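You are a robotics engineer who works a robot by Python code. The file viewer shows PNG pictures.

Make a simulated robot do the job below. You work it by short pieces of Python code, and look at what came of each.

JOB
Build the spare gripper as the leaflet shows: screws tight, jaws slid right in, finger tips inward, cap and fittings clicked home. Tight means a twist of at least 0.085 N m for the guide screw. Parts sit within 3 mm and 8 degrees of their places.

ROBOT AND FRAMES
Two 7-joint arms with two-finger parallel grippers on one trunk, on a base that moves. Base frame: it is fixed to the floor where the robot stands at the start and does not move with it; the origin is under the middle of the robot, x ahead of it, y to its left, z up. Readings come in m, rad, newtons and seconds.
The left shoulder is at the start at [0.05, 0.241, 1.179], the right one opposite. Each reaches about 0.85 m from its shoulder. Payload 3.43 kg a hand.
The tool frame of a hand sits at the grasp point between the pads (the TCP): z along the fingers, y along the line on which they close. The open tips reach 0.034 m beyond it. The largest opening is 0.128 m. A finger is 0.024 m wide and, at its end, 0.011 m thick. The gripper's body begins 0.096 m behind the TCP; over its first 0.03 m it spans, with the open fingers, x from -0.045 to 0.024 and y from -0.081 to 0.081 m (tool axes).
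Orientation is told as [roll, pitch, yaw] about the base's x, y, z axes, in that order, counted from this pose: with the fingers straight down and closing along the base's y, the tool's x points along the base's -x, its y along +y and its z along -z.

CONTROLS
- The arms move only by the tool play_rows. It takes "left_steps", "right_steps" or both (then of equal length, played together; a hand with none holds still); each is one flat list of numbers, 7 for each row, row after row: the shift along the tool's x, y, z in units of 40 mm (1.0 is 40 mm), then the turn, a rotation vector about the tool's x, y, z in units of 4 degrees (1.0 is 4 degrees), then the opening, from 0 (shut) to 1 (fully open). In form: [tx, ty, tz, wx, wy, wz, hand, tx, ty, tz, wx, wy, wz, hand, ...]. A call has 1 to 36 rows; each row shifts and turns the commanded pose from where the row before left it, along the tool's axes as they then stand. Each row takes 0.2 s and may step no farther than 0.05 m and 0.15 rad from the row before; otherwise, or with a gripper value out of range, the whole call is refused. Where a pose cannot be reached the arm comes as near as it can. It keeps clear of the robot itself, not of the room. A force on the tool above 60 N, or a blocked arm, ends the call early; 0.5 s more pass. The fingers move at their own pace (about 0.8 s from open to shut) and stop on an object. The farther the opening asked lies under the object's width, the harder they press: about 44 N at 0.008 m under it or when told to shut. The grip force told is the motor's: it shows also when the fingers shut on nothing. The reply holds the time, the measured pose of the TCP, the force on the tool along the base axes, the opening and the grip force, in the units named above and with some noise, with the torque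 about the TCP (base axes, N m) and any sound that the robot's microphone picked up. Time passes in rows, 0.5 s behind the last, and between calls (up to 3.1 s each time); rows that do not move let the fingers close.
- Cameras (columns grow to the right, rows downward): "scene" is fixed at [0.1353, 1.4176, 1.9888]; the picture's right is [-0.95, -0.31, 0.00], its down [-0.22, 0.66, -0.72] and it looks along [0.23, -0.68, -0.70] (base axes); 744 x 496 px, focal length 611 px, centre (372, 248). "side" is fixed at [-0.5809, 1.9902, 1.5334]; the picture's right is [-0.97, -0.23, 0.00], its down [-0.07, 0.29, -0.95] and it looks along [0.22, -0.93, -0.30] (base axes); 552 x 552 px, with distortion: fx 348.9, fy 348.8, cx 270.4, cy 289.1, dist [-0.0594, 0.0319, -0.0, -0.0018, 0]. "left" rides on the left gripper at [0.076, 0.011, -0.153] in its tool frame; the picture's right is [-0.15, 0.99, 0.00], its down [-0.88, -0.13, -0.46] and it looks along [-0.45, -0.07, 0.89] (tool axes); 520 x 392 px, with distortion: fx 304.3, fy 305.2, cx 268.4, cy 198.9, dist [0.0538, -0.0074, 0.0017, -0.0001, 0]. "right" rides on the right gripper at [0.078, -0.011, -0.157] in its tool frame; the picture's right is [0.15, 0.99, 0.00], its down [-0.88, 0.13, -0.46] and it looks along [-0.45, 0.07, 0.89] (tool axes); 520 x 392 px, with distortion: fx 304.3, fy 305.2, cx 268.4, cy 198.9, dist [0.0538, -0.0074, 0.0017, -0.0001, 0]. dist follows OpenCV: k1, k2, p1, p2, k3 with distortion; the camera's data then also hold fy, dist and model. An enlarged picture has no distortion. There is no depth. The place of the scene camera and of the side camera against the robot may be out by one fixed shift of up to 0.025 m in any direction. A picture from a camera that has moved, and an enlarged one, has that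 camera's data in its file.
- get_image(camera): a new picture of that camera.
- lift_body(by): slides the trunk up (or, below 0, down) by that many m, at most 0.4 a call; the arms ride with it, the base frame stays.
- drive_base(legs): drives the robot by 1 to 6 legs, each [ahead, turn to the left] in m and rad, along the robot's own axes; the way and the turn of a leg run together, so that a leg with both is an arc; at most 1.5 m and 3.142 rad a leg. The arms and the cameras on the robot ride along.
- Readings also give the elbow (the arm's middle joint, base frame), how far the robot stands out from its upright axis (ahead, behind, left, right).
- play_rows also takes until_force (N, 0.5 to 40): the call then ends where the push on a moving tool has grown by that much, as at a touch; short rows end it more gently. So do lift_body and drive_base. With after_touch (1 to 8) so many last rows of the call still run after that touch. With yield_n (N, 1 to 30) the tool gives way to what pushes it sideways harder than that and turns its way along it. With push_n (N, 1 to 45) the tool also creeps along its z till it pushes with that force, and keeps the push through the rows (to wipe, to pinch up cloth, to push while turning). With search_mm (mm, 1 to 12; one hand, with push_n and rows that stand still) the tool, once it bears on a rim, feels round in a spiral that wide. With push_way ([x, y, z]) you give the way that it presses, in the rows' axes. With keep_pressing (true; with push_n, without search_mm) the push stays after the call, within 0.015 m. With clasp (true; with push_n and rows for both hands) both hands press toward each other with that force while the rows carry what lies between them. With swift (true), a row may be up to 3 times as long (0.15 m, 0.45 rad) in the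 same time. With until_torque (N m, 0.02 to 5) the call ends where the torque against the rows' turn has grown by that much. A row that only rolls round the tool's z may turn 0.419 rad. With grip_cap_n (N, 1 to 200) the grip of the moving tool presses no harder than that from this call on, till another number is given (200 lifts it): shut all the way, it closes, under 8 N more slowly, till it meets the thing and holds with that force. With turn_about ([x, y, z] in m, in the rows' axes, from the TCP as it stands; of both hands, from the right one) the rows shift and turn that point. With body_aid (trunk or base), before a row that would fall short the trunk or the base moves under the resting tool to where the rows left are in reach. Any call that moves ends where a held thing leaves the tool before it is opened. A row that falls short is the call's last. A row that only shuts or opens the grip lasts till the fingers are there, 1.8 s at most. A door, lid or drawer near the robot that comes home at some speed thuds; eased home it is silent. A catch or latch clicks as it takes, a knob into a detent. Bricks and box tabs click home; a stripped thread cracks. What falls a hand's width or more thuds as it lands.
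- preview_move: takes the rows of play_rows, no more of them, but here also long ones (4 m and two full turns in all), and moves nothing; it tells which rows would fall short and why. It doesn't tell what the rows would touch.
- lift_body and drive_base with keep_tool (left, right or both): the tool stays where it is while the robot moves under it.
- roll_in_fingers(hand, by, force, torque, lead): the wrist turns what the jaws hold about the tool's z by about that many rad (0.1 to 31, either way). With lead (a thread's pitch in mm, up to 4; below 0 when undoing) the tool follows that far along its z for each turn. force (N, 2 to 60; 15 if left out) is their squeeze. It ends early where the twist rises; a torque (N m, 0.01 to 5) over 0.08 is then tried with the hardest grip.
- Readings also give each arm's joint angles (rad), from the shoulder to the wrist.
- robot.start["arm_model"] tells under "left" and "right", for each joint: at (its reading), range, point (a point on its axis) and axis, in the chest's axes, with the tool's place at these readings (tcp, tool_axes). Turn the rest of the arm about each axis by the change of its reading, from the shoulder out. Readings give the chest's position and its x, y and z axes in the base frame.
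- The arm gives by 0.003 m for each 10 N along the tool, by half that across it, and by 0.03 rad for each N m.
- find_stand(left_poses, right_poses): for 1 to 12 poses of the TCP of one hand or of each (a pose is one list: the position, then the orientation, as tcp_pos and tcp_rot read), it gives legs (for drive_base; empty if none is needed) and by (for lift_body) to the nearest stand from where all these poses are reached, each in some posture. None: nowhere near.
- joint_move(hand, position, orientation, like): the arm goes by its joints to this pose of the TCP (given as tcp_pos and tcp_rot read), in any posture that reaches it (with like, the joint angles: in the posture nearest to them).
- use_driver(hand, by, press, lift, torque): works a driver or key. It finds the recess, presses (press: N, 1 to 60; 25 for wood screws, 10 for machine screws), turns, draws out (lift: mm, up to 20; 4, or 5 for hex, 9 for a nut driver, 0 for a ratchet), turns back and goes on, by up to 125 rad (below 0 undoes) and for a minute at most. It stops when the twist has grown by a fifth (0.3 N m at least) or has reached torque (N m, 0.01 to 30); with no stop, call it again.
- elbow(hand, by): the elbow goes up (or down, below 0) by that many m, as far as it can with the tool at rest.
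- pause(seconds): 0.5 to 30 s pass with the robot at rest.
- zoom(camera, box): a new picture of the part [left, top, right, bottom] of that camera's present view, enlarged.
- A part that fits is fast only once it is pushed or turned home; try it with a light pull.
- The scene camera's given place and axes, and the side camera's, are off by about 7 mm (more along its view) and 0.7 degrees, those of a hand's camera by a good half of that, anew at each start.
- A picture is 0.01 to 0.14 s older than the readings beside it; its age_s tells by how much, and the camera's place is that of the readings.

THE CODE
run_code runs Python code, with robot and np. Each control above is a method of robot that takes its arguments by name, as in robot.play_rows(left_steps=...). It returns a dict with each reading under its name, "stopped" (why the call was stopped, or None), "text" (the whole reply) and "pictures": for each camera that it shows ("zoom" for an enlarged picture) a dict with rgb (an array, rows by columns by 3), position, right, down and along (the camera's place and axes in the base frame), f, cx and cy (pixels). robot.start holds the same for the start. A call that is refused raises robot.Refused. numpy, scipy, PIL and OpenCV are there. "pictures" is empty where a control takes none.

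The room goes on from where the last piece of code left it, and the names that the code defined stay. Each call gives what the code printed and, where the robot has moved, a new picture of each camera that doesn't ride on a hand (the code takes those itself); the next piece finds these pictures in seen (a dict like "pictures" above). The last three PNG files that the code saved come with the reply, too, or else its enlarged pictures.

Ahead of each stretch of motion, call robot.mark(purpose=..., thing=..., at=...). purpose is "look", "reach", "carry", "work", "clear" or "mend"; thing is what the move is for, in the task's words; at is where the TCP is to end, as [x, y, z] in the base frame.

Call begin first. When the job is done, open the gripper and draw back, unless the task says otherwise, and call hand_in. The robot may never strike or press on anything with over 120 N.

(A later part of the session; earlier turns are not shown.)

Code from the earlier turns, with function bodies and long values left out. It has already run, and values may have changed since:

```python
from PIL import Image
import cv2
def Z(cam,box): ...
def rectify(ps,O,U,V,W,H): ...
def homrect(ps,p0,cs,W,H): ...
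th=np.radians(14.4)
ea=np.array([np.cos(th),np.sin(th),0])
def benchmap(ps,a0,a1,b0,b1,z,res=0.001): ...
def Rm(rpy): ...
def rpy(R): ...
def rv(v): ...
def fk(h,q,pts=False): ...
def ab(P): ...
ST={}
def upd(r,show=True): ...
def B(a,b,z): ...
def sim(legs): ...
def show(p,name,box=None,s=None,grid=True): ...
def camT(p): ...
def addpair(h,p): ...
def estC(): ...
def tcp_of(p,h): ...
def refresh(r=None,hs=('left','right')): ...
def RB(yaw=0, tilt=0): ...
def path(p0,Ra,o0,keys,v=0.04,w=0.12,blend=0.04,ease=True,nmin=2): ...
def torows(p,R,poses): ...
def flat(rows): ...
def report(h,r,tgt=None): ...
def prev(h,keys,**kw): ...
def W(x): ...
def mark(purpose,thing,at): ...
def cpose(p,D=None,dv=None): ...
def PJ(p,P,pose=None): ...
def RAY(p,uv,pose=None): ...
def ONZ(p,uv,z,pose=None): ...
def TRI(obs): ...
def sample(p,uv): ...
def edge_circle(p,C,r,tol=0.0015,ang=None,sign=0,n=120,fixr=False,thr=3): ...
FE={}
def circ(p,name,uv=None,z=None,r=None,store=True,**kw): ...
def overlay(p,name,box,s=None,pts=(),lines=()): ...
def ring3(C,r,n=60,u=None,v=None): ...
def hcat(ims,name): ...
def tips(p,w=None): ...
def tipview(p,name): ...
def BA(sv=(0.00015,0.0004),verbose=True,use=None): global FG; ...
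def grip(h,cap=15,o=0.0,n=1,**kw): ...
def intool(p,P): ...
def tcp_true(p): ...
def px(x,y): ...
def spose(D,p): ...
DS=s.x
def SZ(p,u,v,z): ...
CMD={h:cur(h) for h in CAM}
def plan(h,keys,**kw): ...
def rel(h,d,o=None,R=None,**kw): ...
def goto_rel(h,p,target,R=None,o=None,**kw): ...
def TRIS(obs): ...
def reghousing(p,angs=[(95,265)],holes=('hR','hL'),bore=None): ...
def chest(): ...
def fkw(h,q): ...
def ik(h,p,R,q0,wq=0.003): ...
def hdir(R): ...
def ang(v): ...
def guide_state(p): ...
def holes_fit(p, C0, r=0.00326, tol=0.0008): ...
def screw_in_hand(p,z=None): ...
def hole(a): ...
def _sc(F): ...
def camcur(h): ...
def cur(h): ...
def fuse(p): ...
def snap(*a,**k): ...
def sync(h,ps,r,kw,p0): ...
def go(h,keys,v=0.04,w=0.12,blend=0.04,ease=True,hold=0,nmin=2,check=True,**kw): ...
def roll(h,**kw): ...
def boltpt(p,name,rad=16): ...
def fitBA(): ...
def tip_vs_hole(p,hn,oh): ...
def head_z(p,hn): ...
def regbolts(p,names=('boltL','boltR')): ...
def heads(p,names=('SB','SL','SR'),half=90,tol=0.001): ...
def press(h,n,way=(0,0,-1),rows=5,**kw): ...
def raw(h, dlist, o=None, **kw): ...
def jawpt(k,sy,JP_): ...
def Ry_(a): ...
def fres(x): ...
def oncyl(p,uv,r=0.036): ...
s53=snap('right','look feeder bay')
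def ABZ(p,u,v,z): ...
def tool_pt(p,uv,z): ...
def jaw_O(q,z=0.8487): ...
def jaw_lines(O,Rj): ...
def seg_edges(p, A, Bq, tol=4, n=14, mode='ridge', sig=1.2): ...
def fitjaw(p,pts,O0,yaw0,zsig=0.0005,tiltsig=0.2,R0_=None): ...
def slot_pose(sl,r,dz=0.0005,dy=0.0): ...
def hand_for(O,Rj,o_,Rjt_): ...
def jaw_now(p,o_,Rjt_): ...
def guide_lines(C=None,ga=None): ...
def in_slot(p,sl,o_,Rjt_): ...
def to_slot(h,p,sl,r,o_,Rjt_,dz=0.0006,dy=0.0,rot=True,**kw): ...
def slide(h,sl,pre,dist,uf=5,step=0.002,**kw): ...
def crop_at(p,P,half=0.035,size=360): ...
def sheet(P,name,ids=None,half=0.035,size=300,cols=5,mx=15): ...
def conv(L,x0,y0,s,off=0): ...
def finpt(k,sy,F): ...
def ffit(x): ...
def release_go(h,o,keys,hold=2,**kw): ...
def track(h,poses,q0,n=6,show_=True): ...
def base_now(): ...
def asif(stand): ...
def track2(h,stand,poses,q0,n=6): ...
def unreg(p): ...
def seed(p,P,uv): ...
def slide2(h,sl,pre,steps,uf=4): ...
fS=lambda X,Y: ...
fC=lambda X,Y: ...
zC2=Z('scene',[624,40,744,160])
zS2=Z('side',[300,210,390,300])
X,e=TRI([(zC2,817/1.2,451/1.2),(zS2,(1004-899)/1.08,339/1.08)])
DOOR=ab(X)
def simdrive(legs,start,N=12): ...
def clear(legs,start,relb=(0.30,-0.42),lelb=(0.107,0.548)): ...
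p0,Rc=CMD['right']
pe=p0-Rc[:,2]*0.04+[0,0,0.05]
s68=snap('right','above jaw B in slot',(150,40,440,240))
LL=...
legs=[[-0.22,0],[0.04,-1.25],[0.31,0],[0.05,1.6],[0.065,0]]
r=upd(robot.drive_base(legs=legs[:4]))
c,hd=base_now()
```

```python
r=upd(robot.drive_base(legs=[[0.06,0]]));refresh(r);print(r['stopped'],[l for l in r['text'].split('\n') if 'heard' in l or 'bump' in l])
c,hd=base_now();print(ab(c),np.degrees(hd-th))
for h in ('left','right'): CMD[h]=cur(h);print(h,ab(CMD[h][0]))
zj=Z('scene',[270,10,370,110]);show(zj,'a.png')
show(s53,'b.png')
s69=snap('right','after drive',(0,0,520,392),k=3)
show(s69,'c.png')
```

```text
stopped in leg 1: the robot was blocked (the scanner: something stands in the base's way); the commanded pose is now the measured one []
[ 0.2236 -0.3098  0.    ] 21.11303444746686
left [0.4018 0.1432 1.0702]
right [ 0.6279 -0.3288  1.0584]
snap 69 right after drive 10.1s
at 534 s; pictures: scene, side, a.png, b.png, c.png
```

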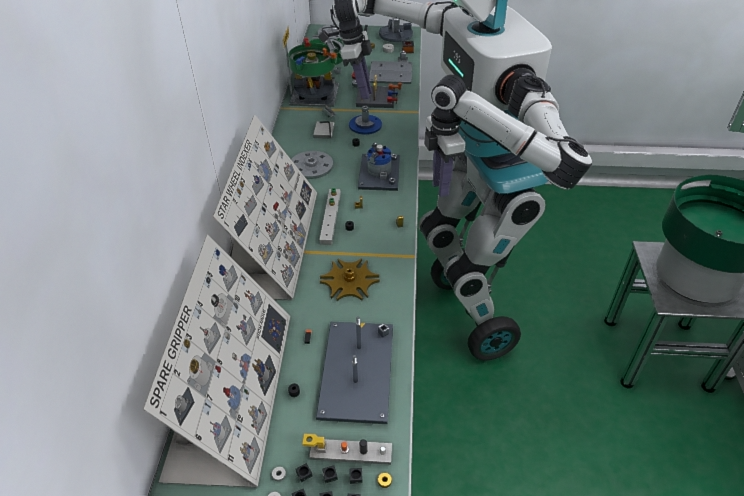

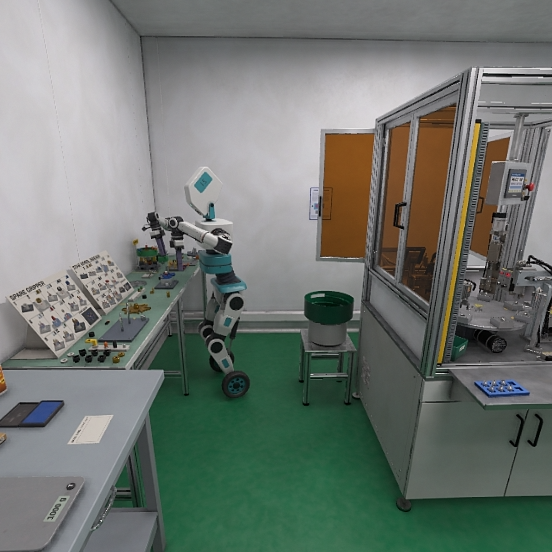

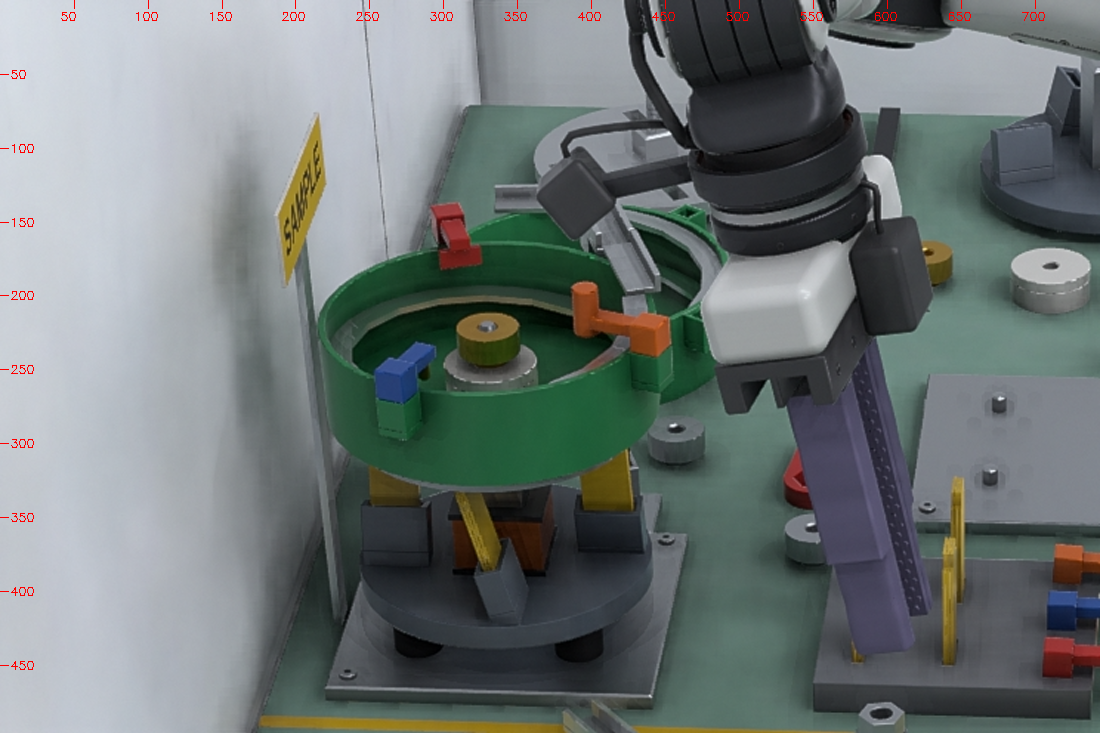

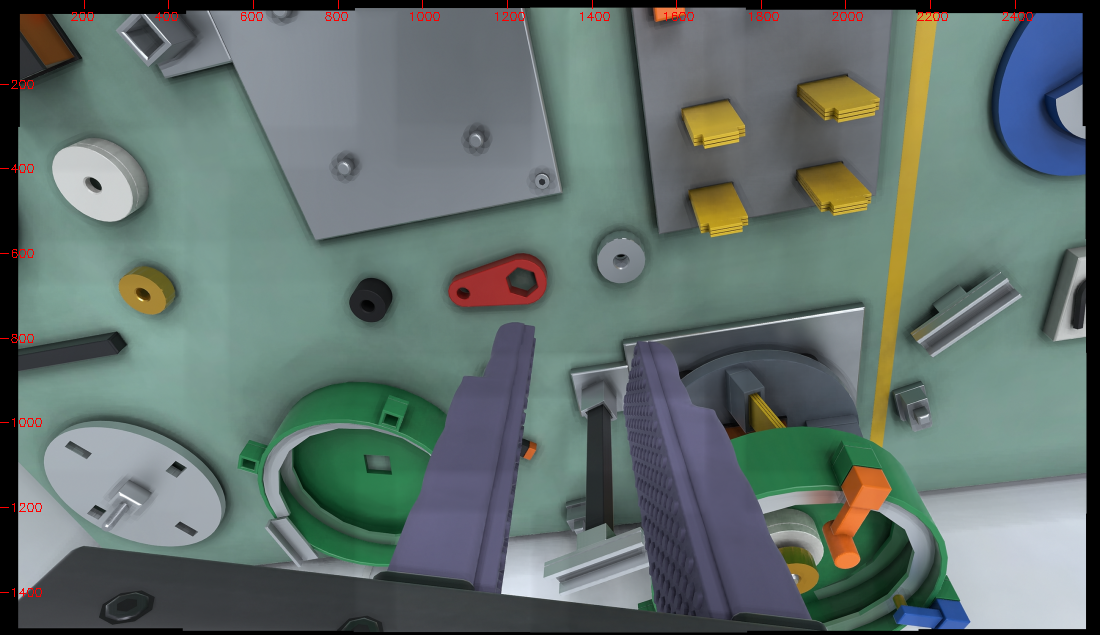

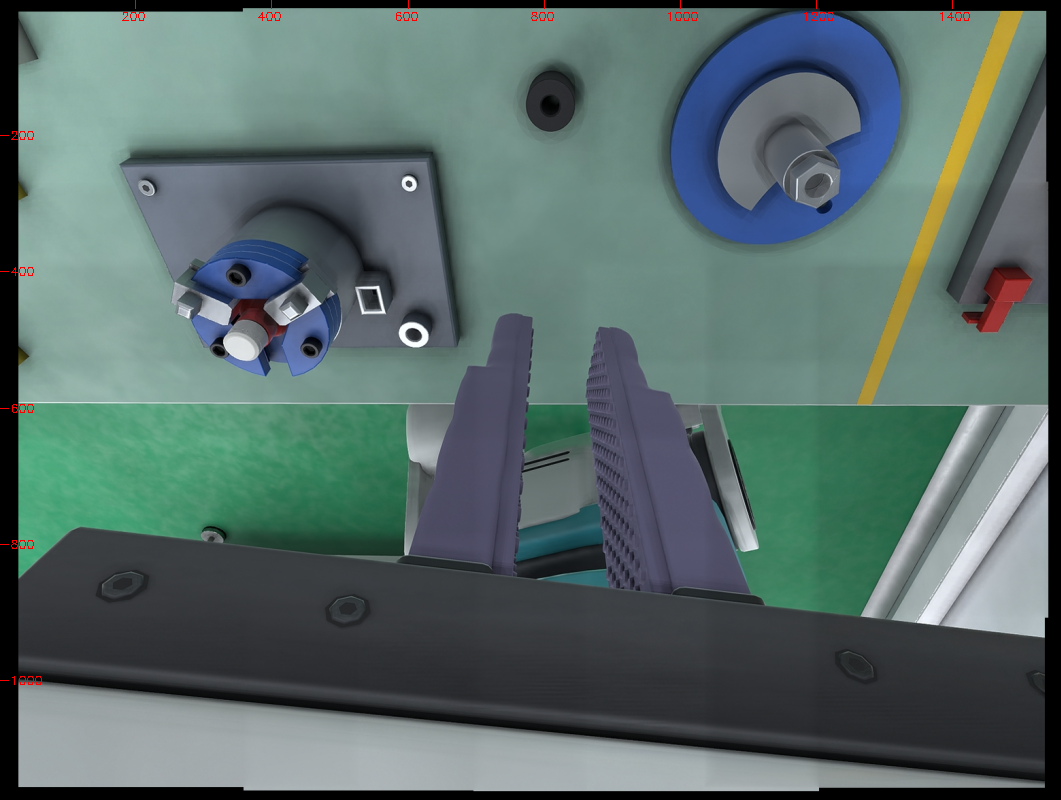

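```python
print('floor thing',ABZ(s69,310,790,0.0))
print('reg check',{n:np.round(PJ(s69,FE[n][:3]),1) for n in ('SB','SL','SR')})
def Rlean(yaw,tilt,roll_): return RB(yaw,tilt)@rv([np.radians(roll_),0,0])
RC_=Rlean(8,10,-8);print('lean',ab(-RC_[:,2]))
RC_=Rlean(8,10,8);print('lean',ab(-RC_[:,2]))
overlay(s69,'a.png',(200,300,700,600),lines=[ring3(FE[n][:3],FE[n][3]) for n in ('SB','SL','SR')]+guide_lines())
```

```text
floor thing [-0.786  0.824  0.   ]
reg check {'SB': array([344.4, 405.7]), 'SL': array([319.9, 512.7]), 'SR': array([452.7, 512.5])}
lean [-0.1509 -0.1618  0.9752]
lean [-0.1897  0.1139  0.9752]
at 534 s; pictures: a.png
```

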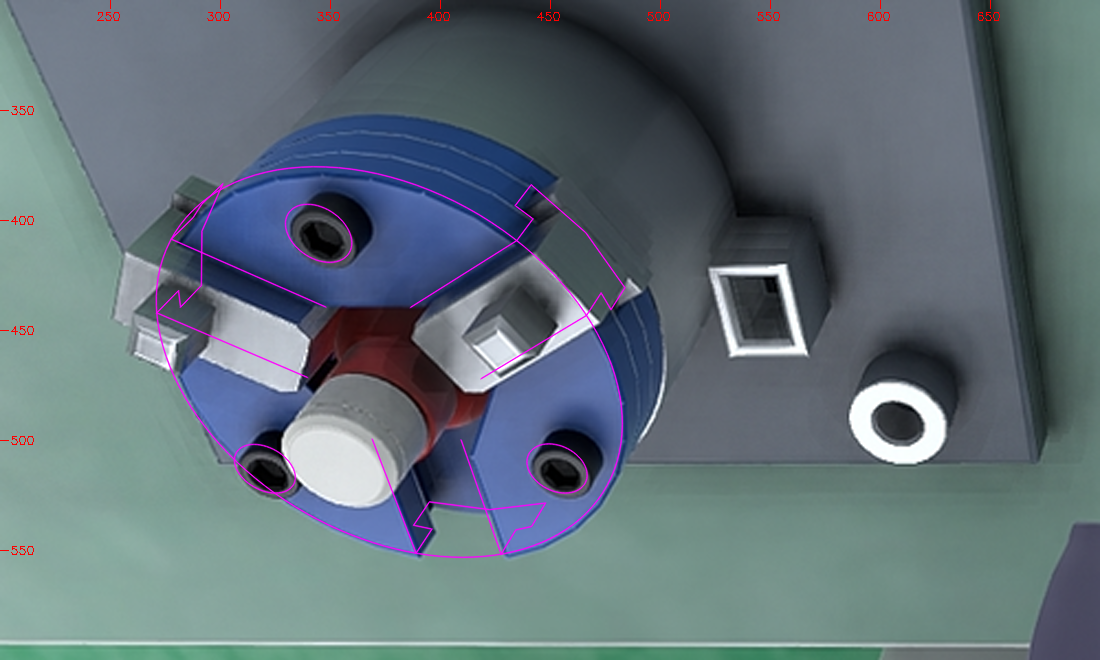

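```python
show(s53,'a.png',(1150,1000,1650,1480));show(s53,'b.png',(2100,1000,2560,1300))
RC_=Rlean(8,10,-8);OC=B(0.92,-0.774,0.8495);tgC_=OC+[0,0,0.0226]-RC_[:,2]*0.034
hovC=tgC_-RC_[:,2]*0.135+B(-0.012,-0.008,0)
keysC=[(B(0.68,-0.62,1.09),RB(80,8),W(0.02)),(B(0.76,-0.83,1.08),Rlean(15,10,-8)),(hovC,RC_)]
prev('right',keysC,blend=0.08);print(ab(hovC))
track('right',[(k_[0],k_[1]) for k_ in keysC]+[(tgC_,RC_)],ST['right_joint angles'])
```

```text
31 rows: every row is in reach
[ 0.8825 -0.8093  1.0369]
[ 1.72  1.66 -1.22  1.96  1.86 -1.93 -0.65] e 0.0000 elbow [ 0.4596 -0.81    1.1842] wrist [ 0.6743 -0.6523  1.3237]
[ 1.69  1.65 -1.2   1.17  1.57 -1.91 -0.36] e 0.0000 elbow [ 0.4633 -0.8086  1.1852] wrist [ 0.7293 -0.8722  1.3102]
[ 1.69  1.21 -1.26  0.56  1.44 -1.72 -0.43] e 0.0001 elbow [ 0.5757 -0.7365  1.1992] wrist [ 0.8469 -0.8475  1.2671]
[ 1.35  1.09 -1.25  0.44  1.62 -1.44 -0.47] e 0.0000 elbow [ 0.5991 -0.7094  1.1501] wrist [ 0.8793 -0.8177  1.1354]
at 534 s; pictures: scene, side, a.png, b.png
```

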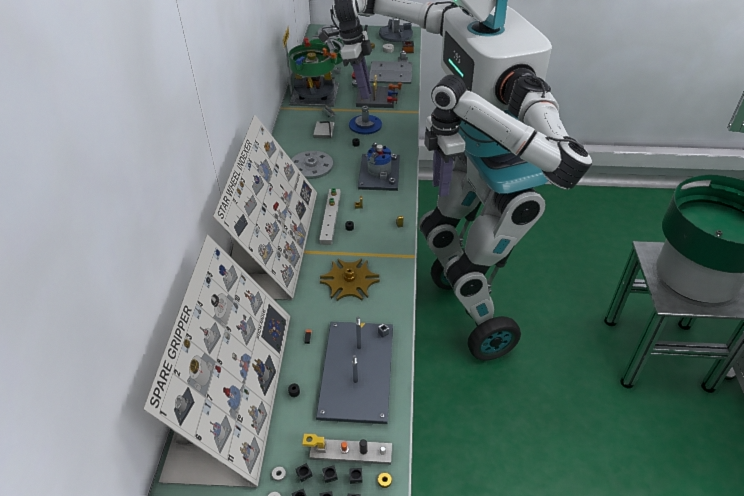

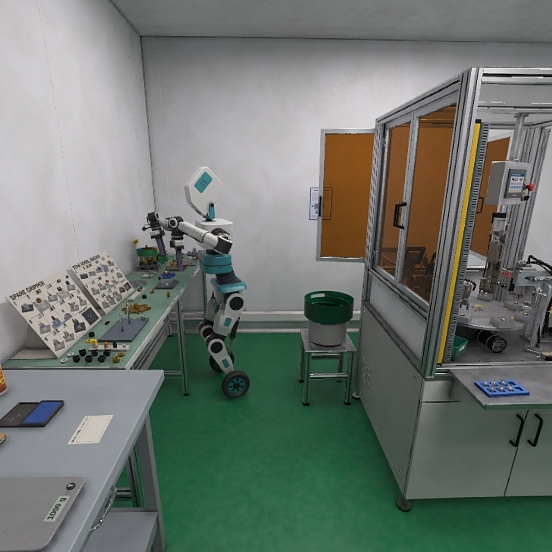

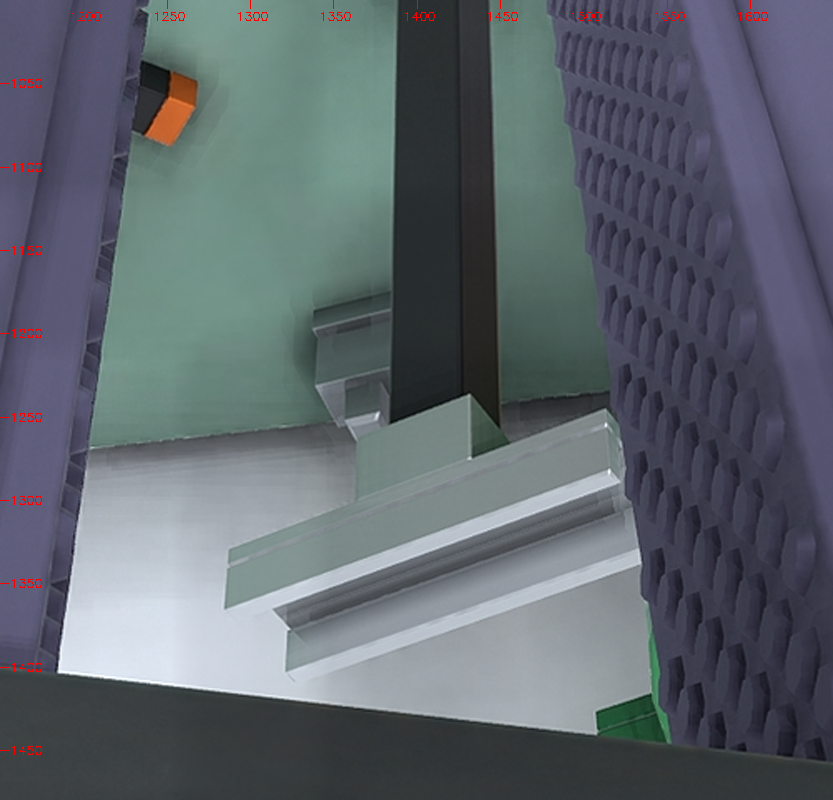

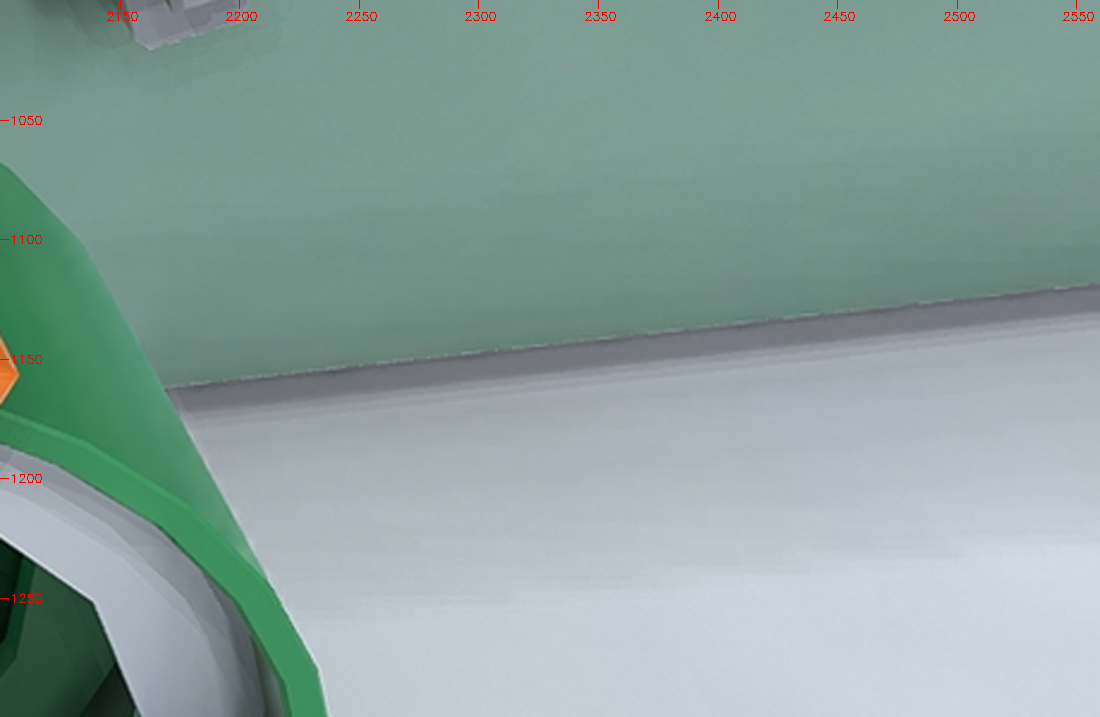

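```python
print(ABZ(s53,1250,1262,0.8495),ABZ(s53,1500,1236,0.8495),ABZ(s53,2400,1136,0.8495))
keysC=[(B(0.74,-0.50,1.10),RB(105,8),W(0.02)),(B(0.82,-0.76,1.10),Rlean(25,10,-6)),(hovC,RC_)]
prev('right',keysC,blend=0.06)
rows,ps=plan('right',keysC,blend=0.06)
track('right',[(k_[0],k_[1]) for k_ in ps[2::3]],ST['right_joint angles'],n=3)
for k_ in ps[-9:]: print(ab(k_[0]+k_[1][:,2]*0.034))
```

```text
[ 0.9447 -0.8236  0.8495] [ 0.9458 -0.7278  0.8495] [ 0.9464 -0.418   0.8495]
30 rows: every row is in reach
[ 1.66  0.9  -1.28  1.92  1.96 -1.83 -1.27] e 0.0000 elbow [ 0.6334 -0.6568  1.202 ] wrist [ 0.6932 -0.3778  1.2969]
[ 1.69  1.04 -1.28  1.9   1.94 -1.85 -1.13] e 0.0000 elbow [ 0.6102 -0.6951  1.2042] wrist [ 0.7133 -0.4329  1.3093]
[ 1.72  1.15 -1.28  1.84  1.9  -1.88 -0.99] e 0.0000 elbow [ 0.5886 -0.7222  1.2053] wrist [ 0.7314 -0.4844  1.3216]
[ 1.74  1.24 -1.29  1.76  1.85 -1.9  -0.86] e 0.0000 elbow [ 0.5684 -0.743   1.2043] wrist [ 0.7474 -0.537   1.3305]
[ 1.75  1.33 -1.29  1.67  1.8  -1.92 -0.74] e 0.0000 elbow [ 0.547  -0.7616  1.2007] wrist [ 0.7601 -0.5957  1.333 ]
[ 1.76  1.41 -1.29  1.56  1.75 -1.92 -0.63] e 0.0000 elbow [ 0.5288 -0.775   1.1972] wrist [ 0.7701 -0.6569  1.3323]
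[ 1.77  1.44 -1.29  1.41  1.68 -1.93 -0.52] e 0.0000 elbow [ 0.5192 -0.7812  1.1957] wrist [ 0.7793 -0.7155  1.3317]
[ 1.79  1.44 -1.29  1.21  1.59 -1.92 -0.43] e 0.0000 elbow [ 0.5201 -0.7806  1.1968] wrist [ 0.7899 -0.7714  1.3292]
[ 1.76  1.36 -1.32  0.91  1.51 -1.82 -0.38] e 0.0000 elbow [ 0.5399 -0.7671  1.1994] wrist [ 0.8171 -0.8209  1.3027]
[ 1.72  1.22 -1.34  0.56  1.48 -1.71 -0.43] e 0.0000 elbow [ 0.5747 -0.7372  1.2022] wrist [ 0.8469 -0.8475  1.2671]
[ 0.8015 -0.6859  1.0666]
[ 0.8079 -0.7051  1.0665]
[ 0.8156 -0.724   1.0646]
[ 0.825  -0.7425  1.0601]
[ 0.8369 -0.7601  1.0519]
[ 0.852  -0.776   1.0388]
[ 0.8698 -0.7899  1.0214]
[ 0.8817 -0.7992  1.0096]
[ 0.8876 -0.8038  1.0038]
at 534 s; pictures: scene, side
```

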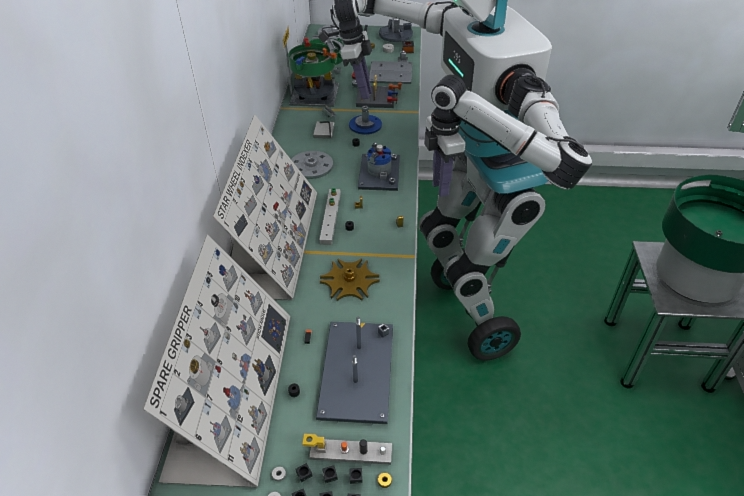

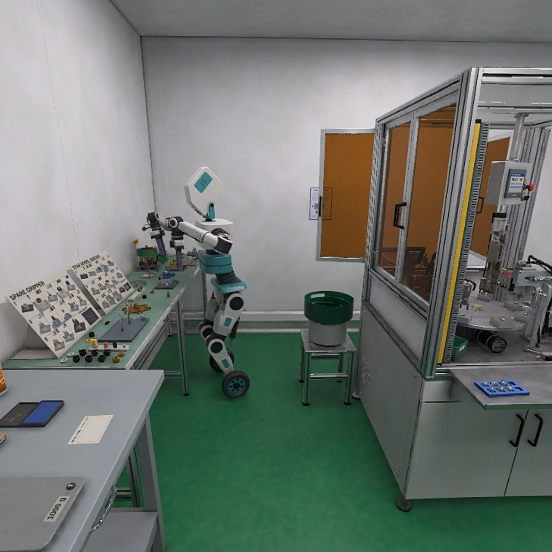

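```python
hovC=tgC_-RC_[:,2]*0.145+B(-0.012,-0.008,0)
keysC=[(B(0.74,-0.50,1.105),RB(105,8),W(0.02)),(B(0.825,-0.785,1.105),Rlean(22,10,-6)),(hovC,RC_)]
mark('reach','jaw',tgC_)
r=go('right',keysC,blend=0.05,hold=2)
s70=snap('right','high over jaw C',(0,0,520,300))
show(s70,'a.png',s=0.55)
overlay(s70,'b.png',(1100,350,1800,900),lines=jaw_lines(OC,Ry_(98)))
```

```text
right t=540.2 at [ 0.8834 -0.812   1.0462] err mm [ 2.4 -1.  -0.5] deg [0.01 0.21 0.18] F [0.7 0.1 1.6] T [-0.02 -0.01  0.  ] w 0.0198 g 0.0
   > right joints allow a turn about the tool's z of: [3.316, -2.443]
   > stops so far: 1
snap 70 right high over jaw C 33.4s
at 540 s; pictures: scene, side, a.png, b.png
```

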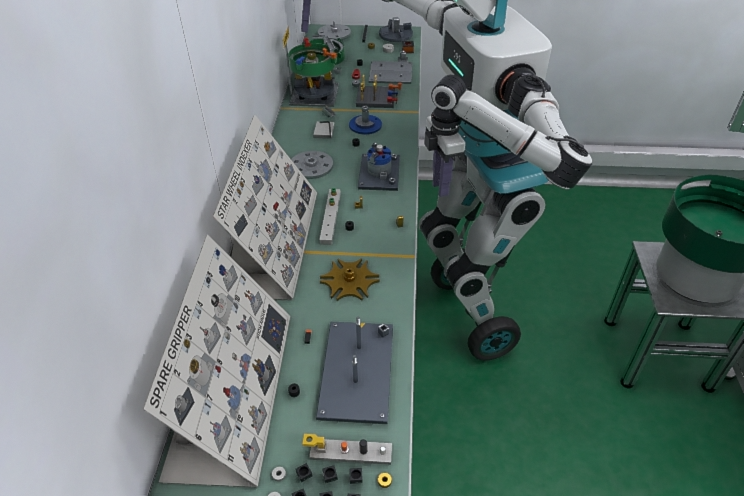

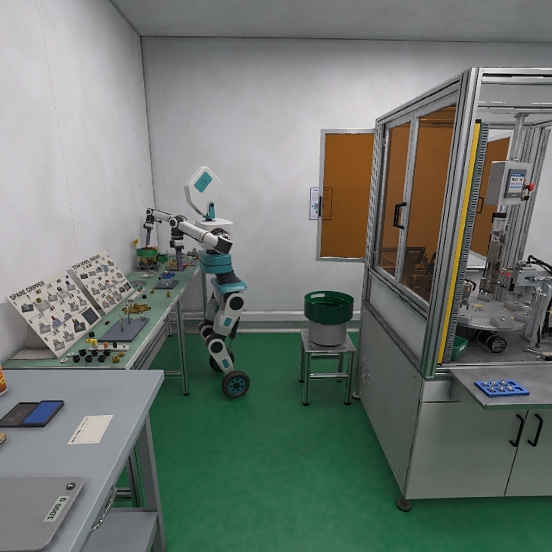

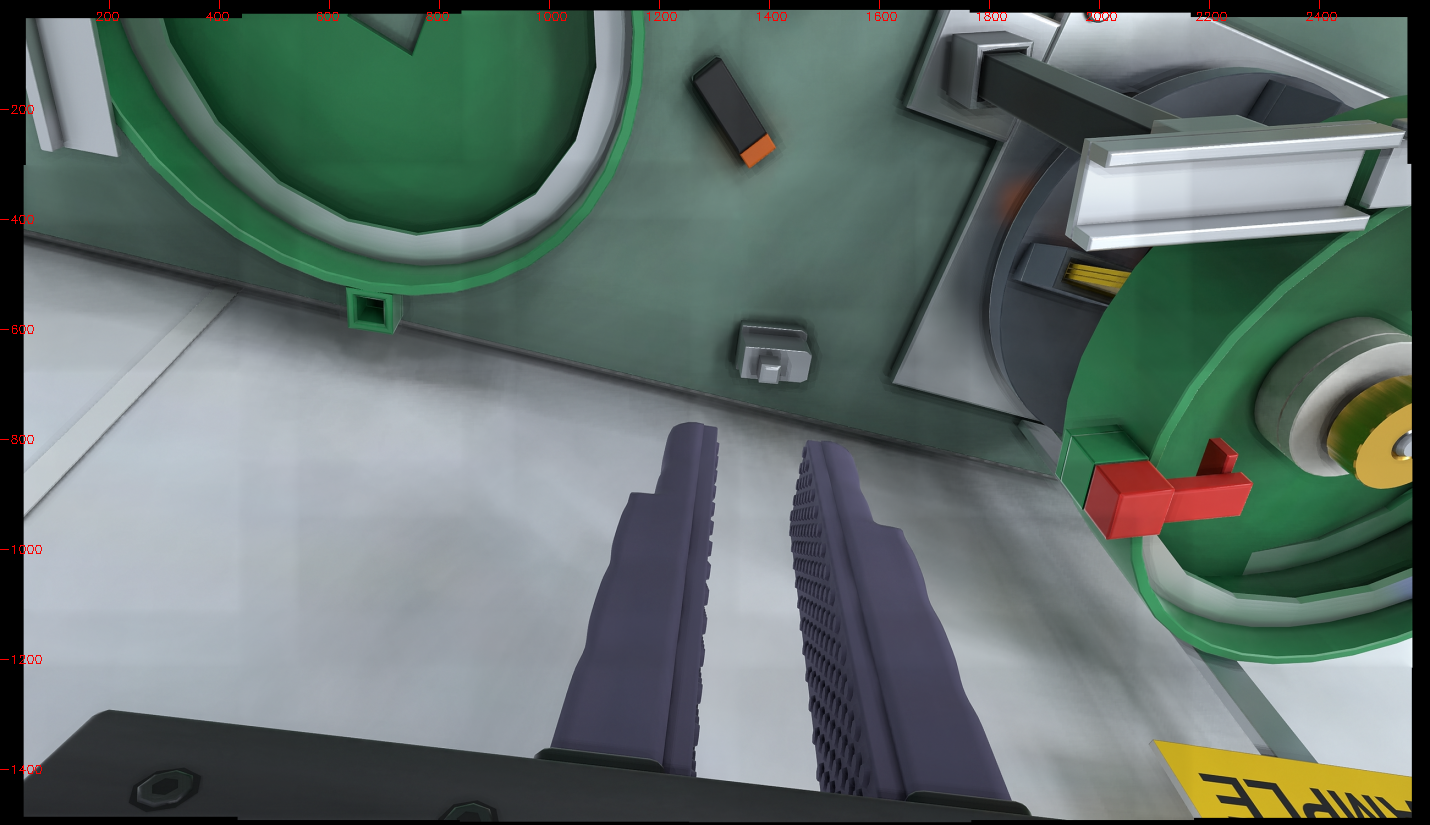

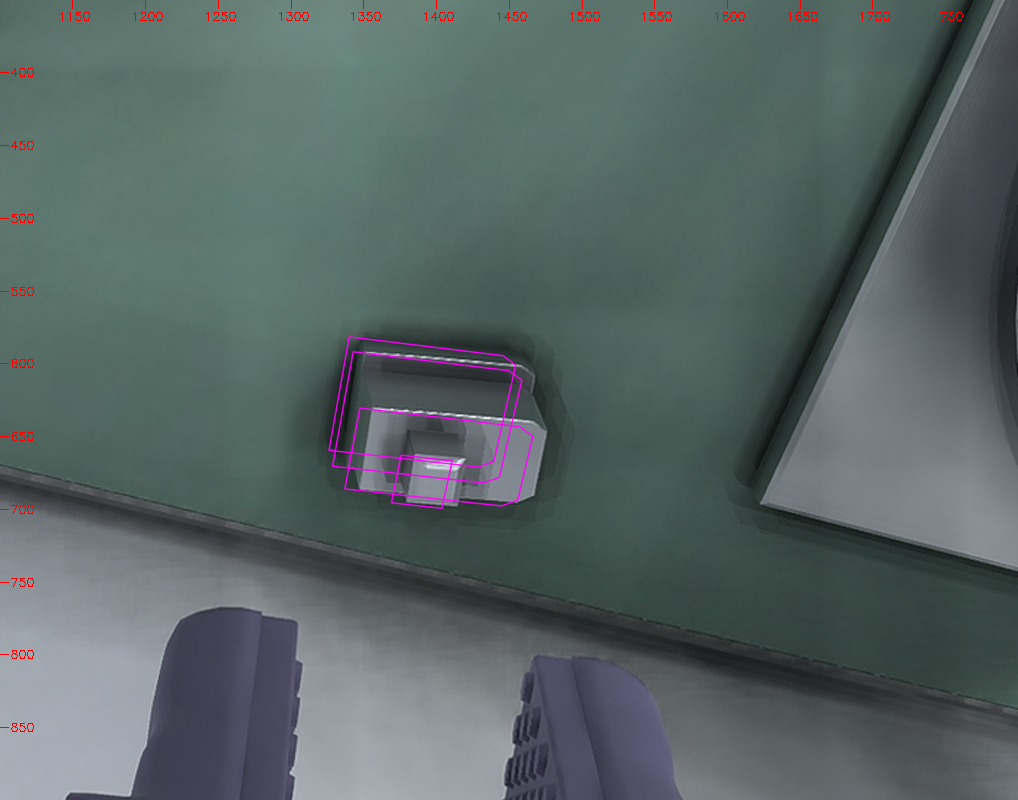

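```python
zj=Z('scene',[290,20,350,60])
hcat([show(s70,None,(1880,720,2330,1020),2.0),show(zj,None,s=1.2097)[:600]],'a.png')
hcat([show(s70,None,(1320,560,1500,720),4.5),show(s70,None,(1230,90,1440,330),3.0)],'b.png')
```

```text
at 540 s; pictures: a.png, b.png
```

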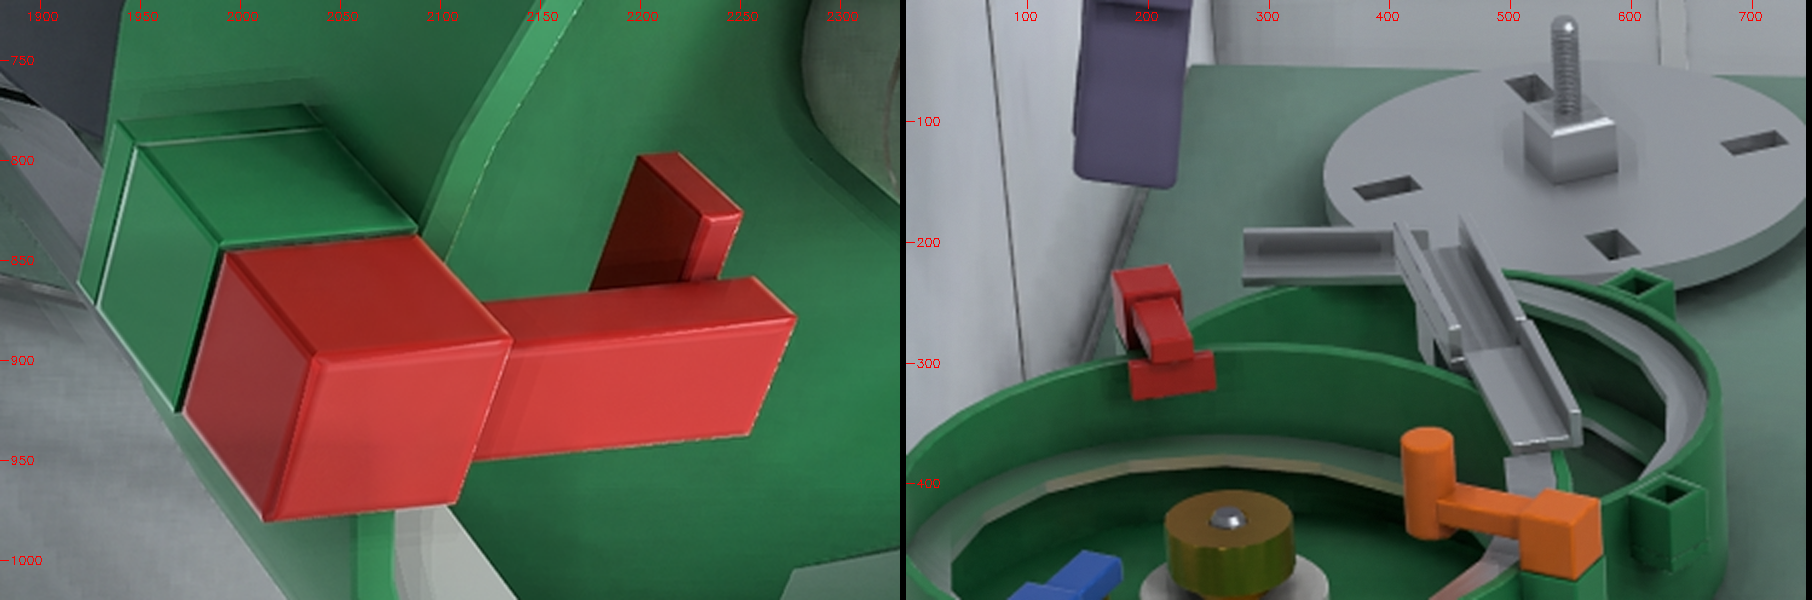

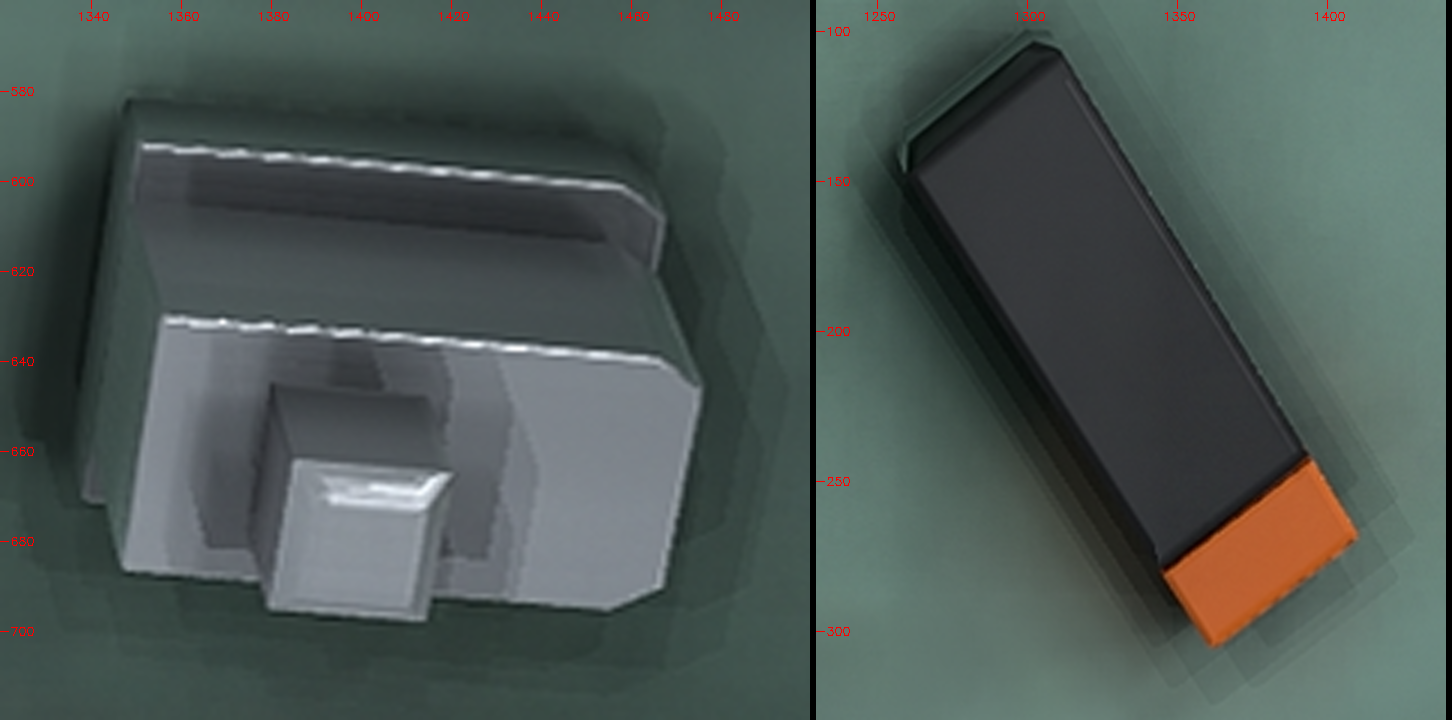

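```python
p70=conv([('fo',1,141,147),('fc',1,621,186),('fn',1,664,215),('bo',1,164,320),('bc',1,660,359),('bn',1,700,386),('bn',-1,664,586),('bc',-1,612,609),('bo',-1,123,570),('so',1,293,460),('sn',1,453,473),('so',-1,269,609),('sn',-1,426,621),('fo',-1,82,500)],1320,560,4.5)
OC,RjC=fitjaw(s70,p70,OC,100,zsig=0.0007);yC=ang(RjC[:,0])
zz_=lambda X,Y:(zj,(X-906)/1.2097,Y/1.2097);h70=lambda X,Y:(s70,1880+X/2,720+Y/2)
OBST={}
for nm,o in (('clip far',[h70(265,520),zz_(1113,270)]),('clip near',[h70(315,357),zz_(1170,265)]),('chute far',[(s70,1087/.55,248/.55),zz_(1397,225)]),('chute near',[(s70,1108/.55,165/.55),zz_(1461,217)])):
    X,e=TRIS(o);OBST[nm]=X;print(nm,ab(X),e)
zc_=(OBST['clip far'][2]+OBST['clip near'][2])/2
print([ABZ(*h70(*q_),zc_) for q_ in ((315,357),(510,340),(455,502),(265,520))])
print('bench rear edge',ABZ(s70,1100,672,0.8495),ABZ(s70,1790,838,0.8495),'seam',ABZ(s70,235/.55,297/.55,0.8495))
print('bowl rim pts',[ABZ(s70,u/.55,v/.55,1.008) for u,v in ((1134,540),(1150,615),(1200,652),(1280,663))])
show(s70,'a.png',(300,400,900,900))
```

```text
O [ 0.9192 -0.7719  0.8496] yaw 100.05 tilt [-0.05  0.09] res [-0.6 -0.4  0.4  0.1 -0.1 -0.1 -0.4 -0.2 -0.   0.2  0.4  0.4 -0.6  0.1 -0.2 -0.5  0.4  0.   0.   0.2 -0.2  0.1 -0.  -0.  -0.1 -0.1  1.   0.1]
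clip far [ 0.8771 -0.7143  1.0221] [1.5 1.5]
clip near [ 0.8641 -0.7185  1.0216] [1.48 1.48]
chute far [ 0.8148 -0.7568  1.0144] [0.97 0.97]
chute near [ 0.7996 -0.7618  1.0143] [0.65 0.65]
[array([ 0.8656, -0.7183,  1.0219]), array([ 0.861 , -0.7051,  1.0219]), array([ 0.8742, -0.7002,  1.0219]), array([ 0.8789, -0.7135,  1.0219])]
bench rear edge [ 0.9479 -0.8331  0.8495] [ 0.9486 -0.6451  0.8495] seam [ 0.9542 -0.9762  0.8495]
bowl rim pts [array([ 0.8853, -0.6924,  1.008 ]), array([ 0.9097, -0.6693,  1.008 ]), array([ 0.9204, -0.6418,  1.008 ]), array([ 0.919 , -0.6095,  1.008 ])]
at 540 s; pictures: a.png
```

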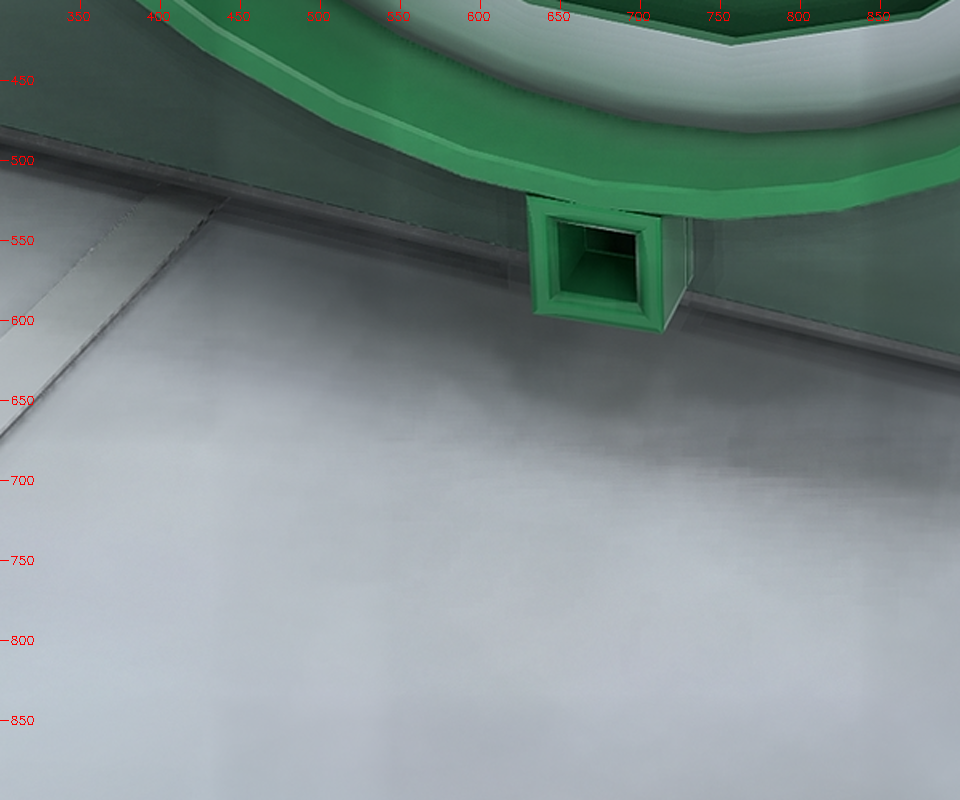

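```python
def boxl(t,R,x0,x1,y0,y1,z0,z1):
    c=lambda x,y,z:t+R@np.array([x,y,z])
    return [np.array([c(x0,y0,z),c(x1,y0,z),c(x1,y1,z),c(x0,y1,z),c(x0,y0,z)]) for z in (z0,z1)]+[np.array([c(x,y,z0),c(x,y,z1)]) for x in (x0,x1) for y in (y0,y1)]
def ov_scene(p,name,lines,s=1.4):
    c=show(p,None,s=s).copy();ps_=spose(DS,p)
    for Ls in lines:
        q=(PJ(p,np.array(Ls),ps_)+.5)*s-.5
        for i in range(len(q)-1): cv2.line(c,tuple(int(v) for v in q[i]),tuple(int(v) for v in q[i+1]),(255,0,255),1,cv2.LINE_AA)
    Image.fromarray(c).save(name);return c
t_,R_=cur('left');zl=Z('scene',[385,95,515,205])
GB=[(-0.024,0.024,-0.066,0.066,-0.126,-0.096),(-0.03,0.03,-0.066,0.066,-0.165,-0.126),(-0.048,-0.024,-0.02,0.02,-0.18,-0.115)]
ov_scene(zl,'a.png',sum([boxl(t_,R_,*g_) for g_ in GB],[]))
show(Z('side',[165,205,215,260]),'b.png')
```

```text
at 540 s; pictures: a.png, b.png
```

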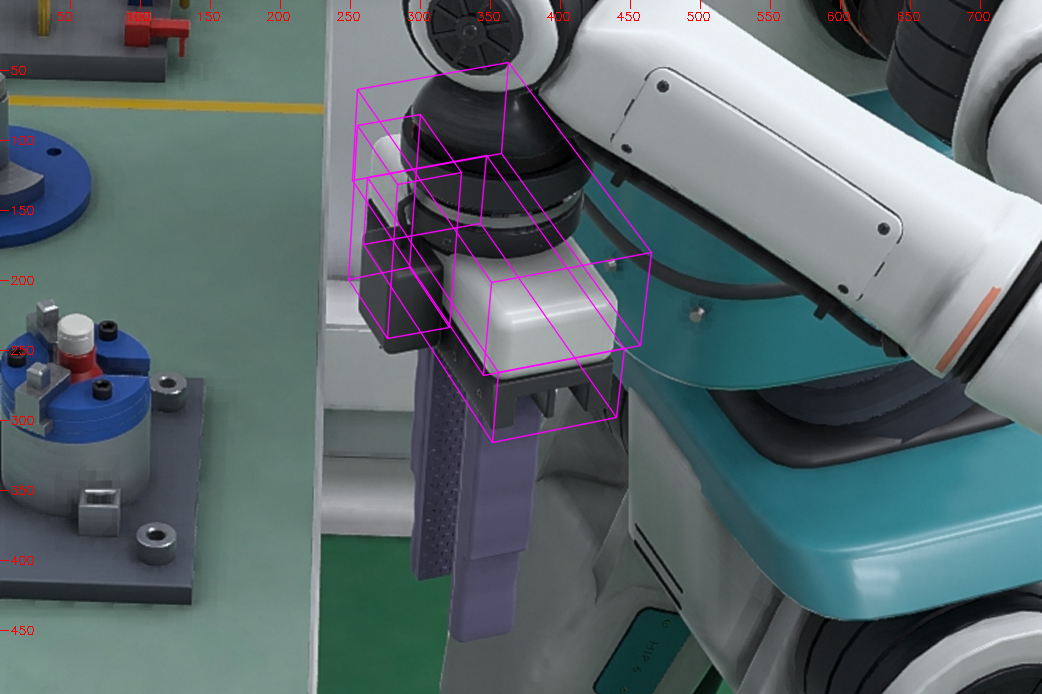

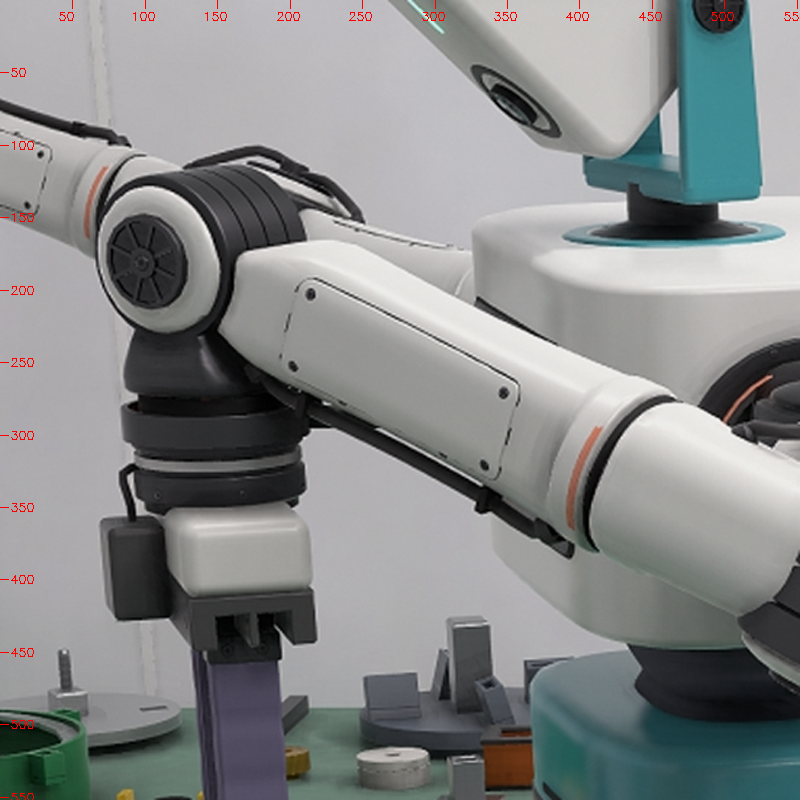

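```python
def GBOX(w,h='right'):
    sy=-1 if h=='right' else 1
    return {'rail':(-0.024,0.024,-0.066,0.066,-0.16,-0.096),'conn':(-0.047,-0.02,-0.02,0.02,-0.165,-0.10),'flange':(-0.04,0.04,-0.04,0.04,-0.28,-0.16),
     'cam':(0.055,0.10,sy*0.011-0.022,sy*0.011+0.022,-0.185,-0.135),'f1':(-0.013,0.013,w/2,w/2+0.012,0.008,0.034),'f2':(-0.013,0.013,-w/2-0.012,-w/2,0.008,0.034),
     'f1u':(-0.014,0.014,w/2,w/2+0.019,-0.096,0.008),'f2u':(-0.014,0.014,-w/2-0.019,-w/2,-0.096,0.008)}
def dist_pts(t,R,pts,w,h='right'):
    q=(np.array(pts)-t)@R;best=(9,None)
    for nm,b_ in GBOX(w,h).items():
        lo,hi=np.array(b_[0::2]),np.array(b_[1::2]);d_=np.maximum(lo-q,q-hi)
        dd_=np.where((d_<0).all(1),d_.max(1),np.linalg.norm(np.maximum(d_,0),axis=1)).min()
        if dd_<best[0]: best=(dd_,nm)
    return round(best[0]*1000,1),best[1]
def corners(t,R,w,h='right'):
    return np.array([t+R@np.array([x,y,z]) for b_ in GBOX(w,h).values() for x in b_[:2] for y in b_[2:4] for z in b_[4:]])
def prism(poly,z0,z1,n=6):
    P_=np.array(poly+[poly[0]]);return [B(*(P_[i]+(P_[i+1]-P_[i])*s_),z) for i in range(len(poly)) for s_ in np.linspace(0,1,n) for z in np.linspace(z0,z1,n)]
CLIP=prism([(0.865,-0.7188),(0.861,-0.705),(0.8742,-0.700),(0.8789,-0.714)],0.985,1.022)
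BOWL=[B(0.838+0.083*np.cos(t_),-0.626+0.083*np.sin(t_),z) for t_ in np.linspace(0,6.28,120) for z in (0.96,0.985,1.008)]
CHUTE=prism([(0.7996,-0.762),(0.8148,-0.757),(0.797,-0.70),(0.781,-0.705)],0.995,1.015,10)+prism([(0.783,-0.742),(0.797,-0.738),(0.793,-0.724),(0.779,-0.728)],0.85,1.0,10)
BOWL2=[B(0.84+0.083*np.cos(t_),-0.932+0.083*np.sin(t_),z) for t_ in np.linspace(0,6.28,120) for z in (0.86,0.88,0.9)]
for tl in (8,10,12):
  for rl in (-4,-6,-8,-10):
    R_=Rlean(yC-90,tl,rl);t_=OC+[0,0,0.0235]-R_[:,2]*0.034
    print(tl,rl,'clip',dist_pts(t_,R_,CLIP,0.016),'bowl',dist_pts(t_,R_,BOWL,0.016),'chute',dist_pts(t_,R_,CHUTE,0.016),'wall %.1f'%((0.950-np.max(corners(t_,R_,0.016)@ea))*1000))
```

```text
8 -4 clip (np.float64(5.4), 'rail') bowl (np.float64(19.1), 'rail') chute (np.float64(33.9), 'cam') wall -2.0
8 -6 clip (np.float64(10.0), 'rail') bowl (np.float64(23.7), 'rail') chute (np.float64(39.4), 'cam') wall -3.0
8 -8 clip (np.float64(14.6), 'rail') bowl (np.float64(28.3), 'rail') chute (np.float64(45.0), 'cam') wall -3.9
8 -10 clip (np.float64(19.4), 'rail') bowl (np.float64(33.1), 'rail') chute (np.float64(50.5), 'cam') wall -4.9
10 -4 clip (np.float64(5.4), 'rail') bowl (np.float64(18.8), 'rail') chute (np.float64(32.9), 'cam') wall 2.7
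10 -6 clip (np.float64(10.0), 'rail') bowl (np.float64(23.4), 'rail') chute (np.float64(38.5), 'cam') wall 1.7
10 -8 clip (np.float64(14.6), 'rail') bowl (np.float64(28.0), 'rail') chute (np.float64(44.2), 'cam') wall 0.7
10 -10 clip (np.float64(19.4), 'rail') bowl (np.float64(32.7), 'rail') chute (np.float64(49.9), 'cam') wall -0.3
12 -4 clip (np.float64(5.2), 'rail') bowl (np.float64(18.7), 'rail') chute (np.float64(32.1), 'cam') wall 7.5
12 -6 clip (np.float64(10.1), 'rail') bowl (np.float64(23.4), 'rail') chute (np.float64(37.9), 'cam') wall 6.5
12 -8 clip (np.float64(14.7), 'rail') bowl (np.float64(28.0), 'rail') chute (np.float64(43.7), 'cam') wall 5.4
12 -10 clip (np.float64(19.4), 'rail') bowl (np.float64(32.6), 'rail') chute (np.float64(44.5), 'rail') wall 4.3
at 540 s; pictures: none, as the robot has not moved
```

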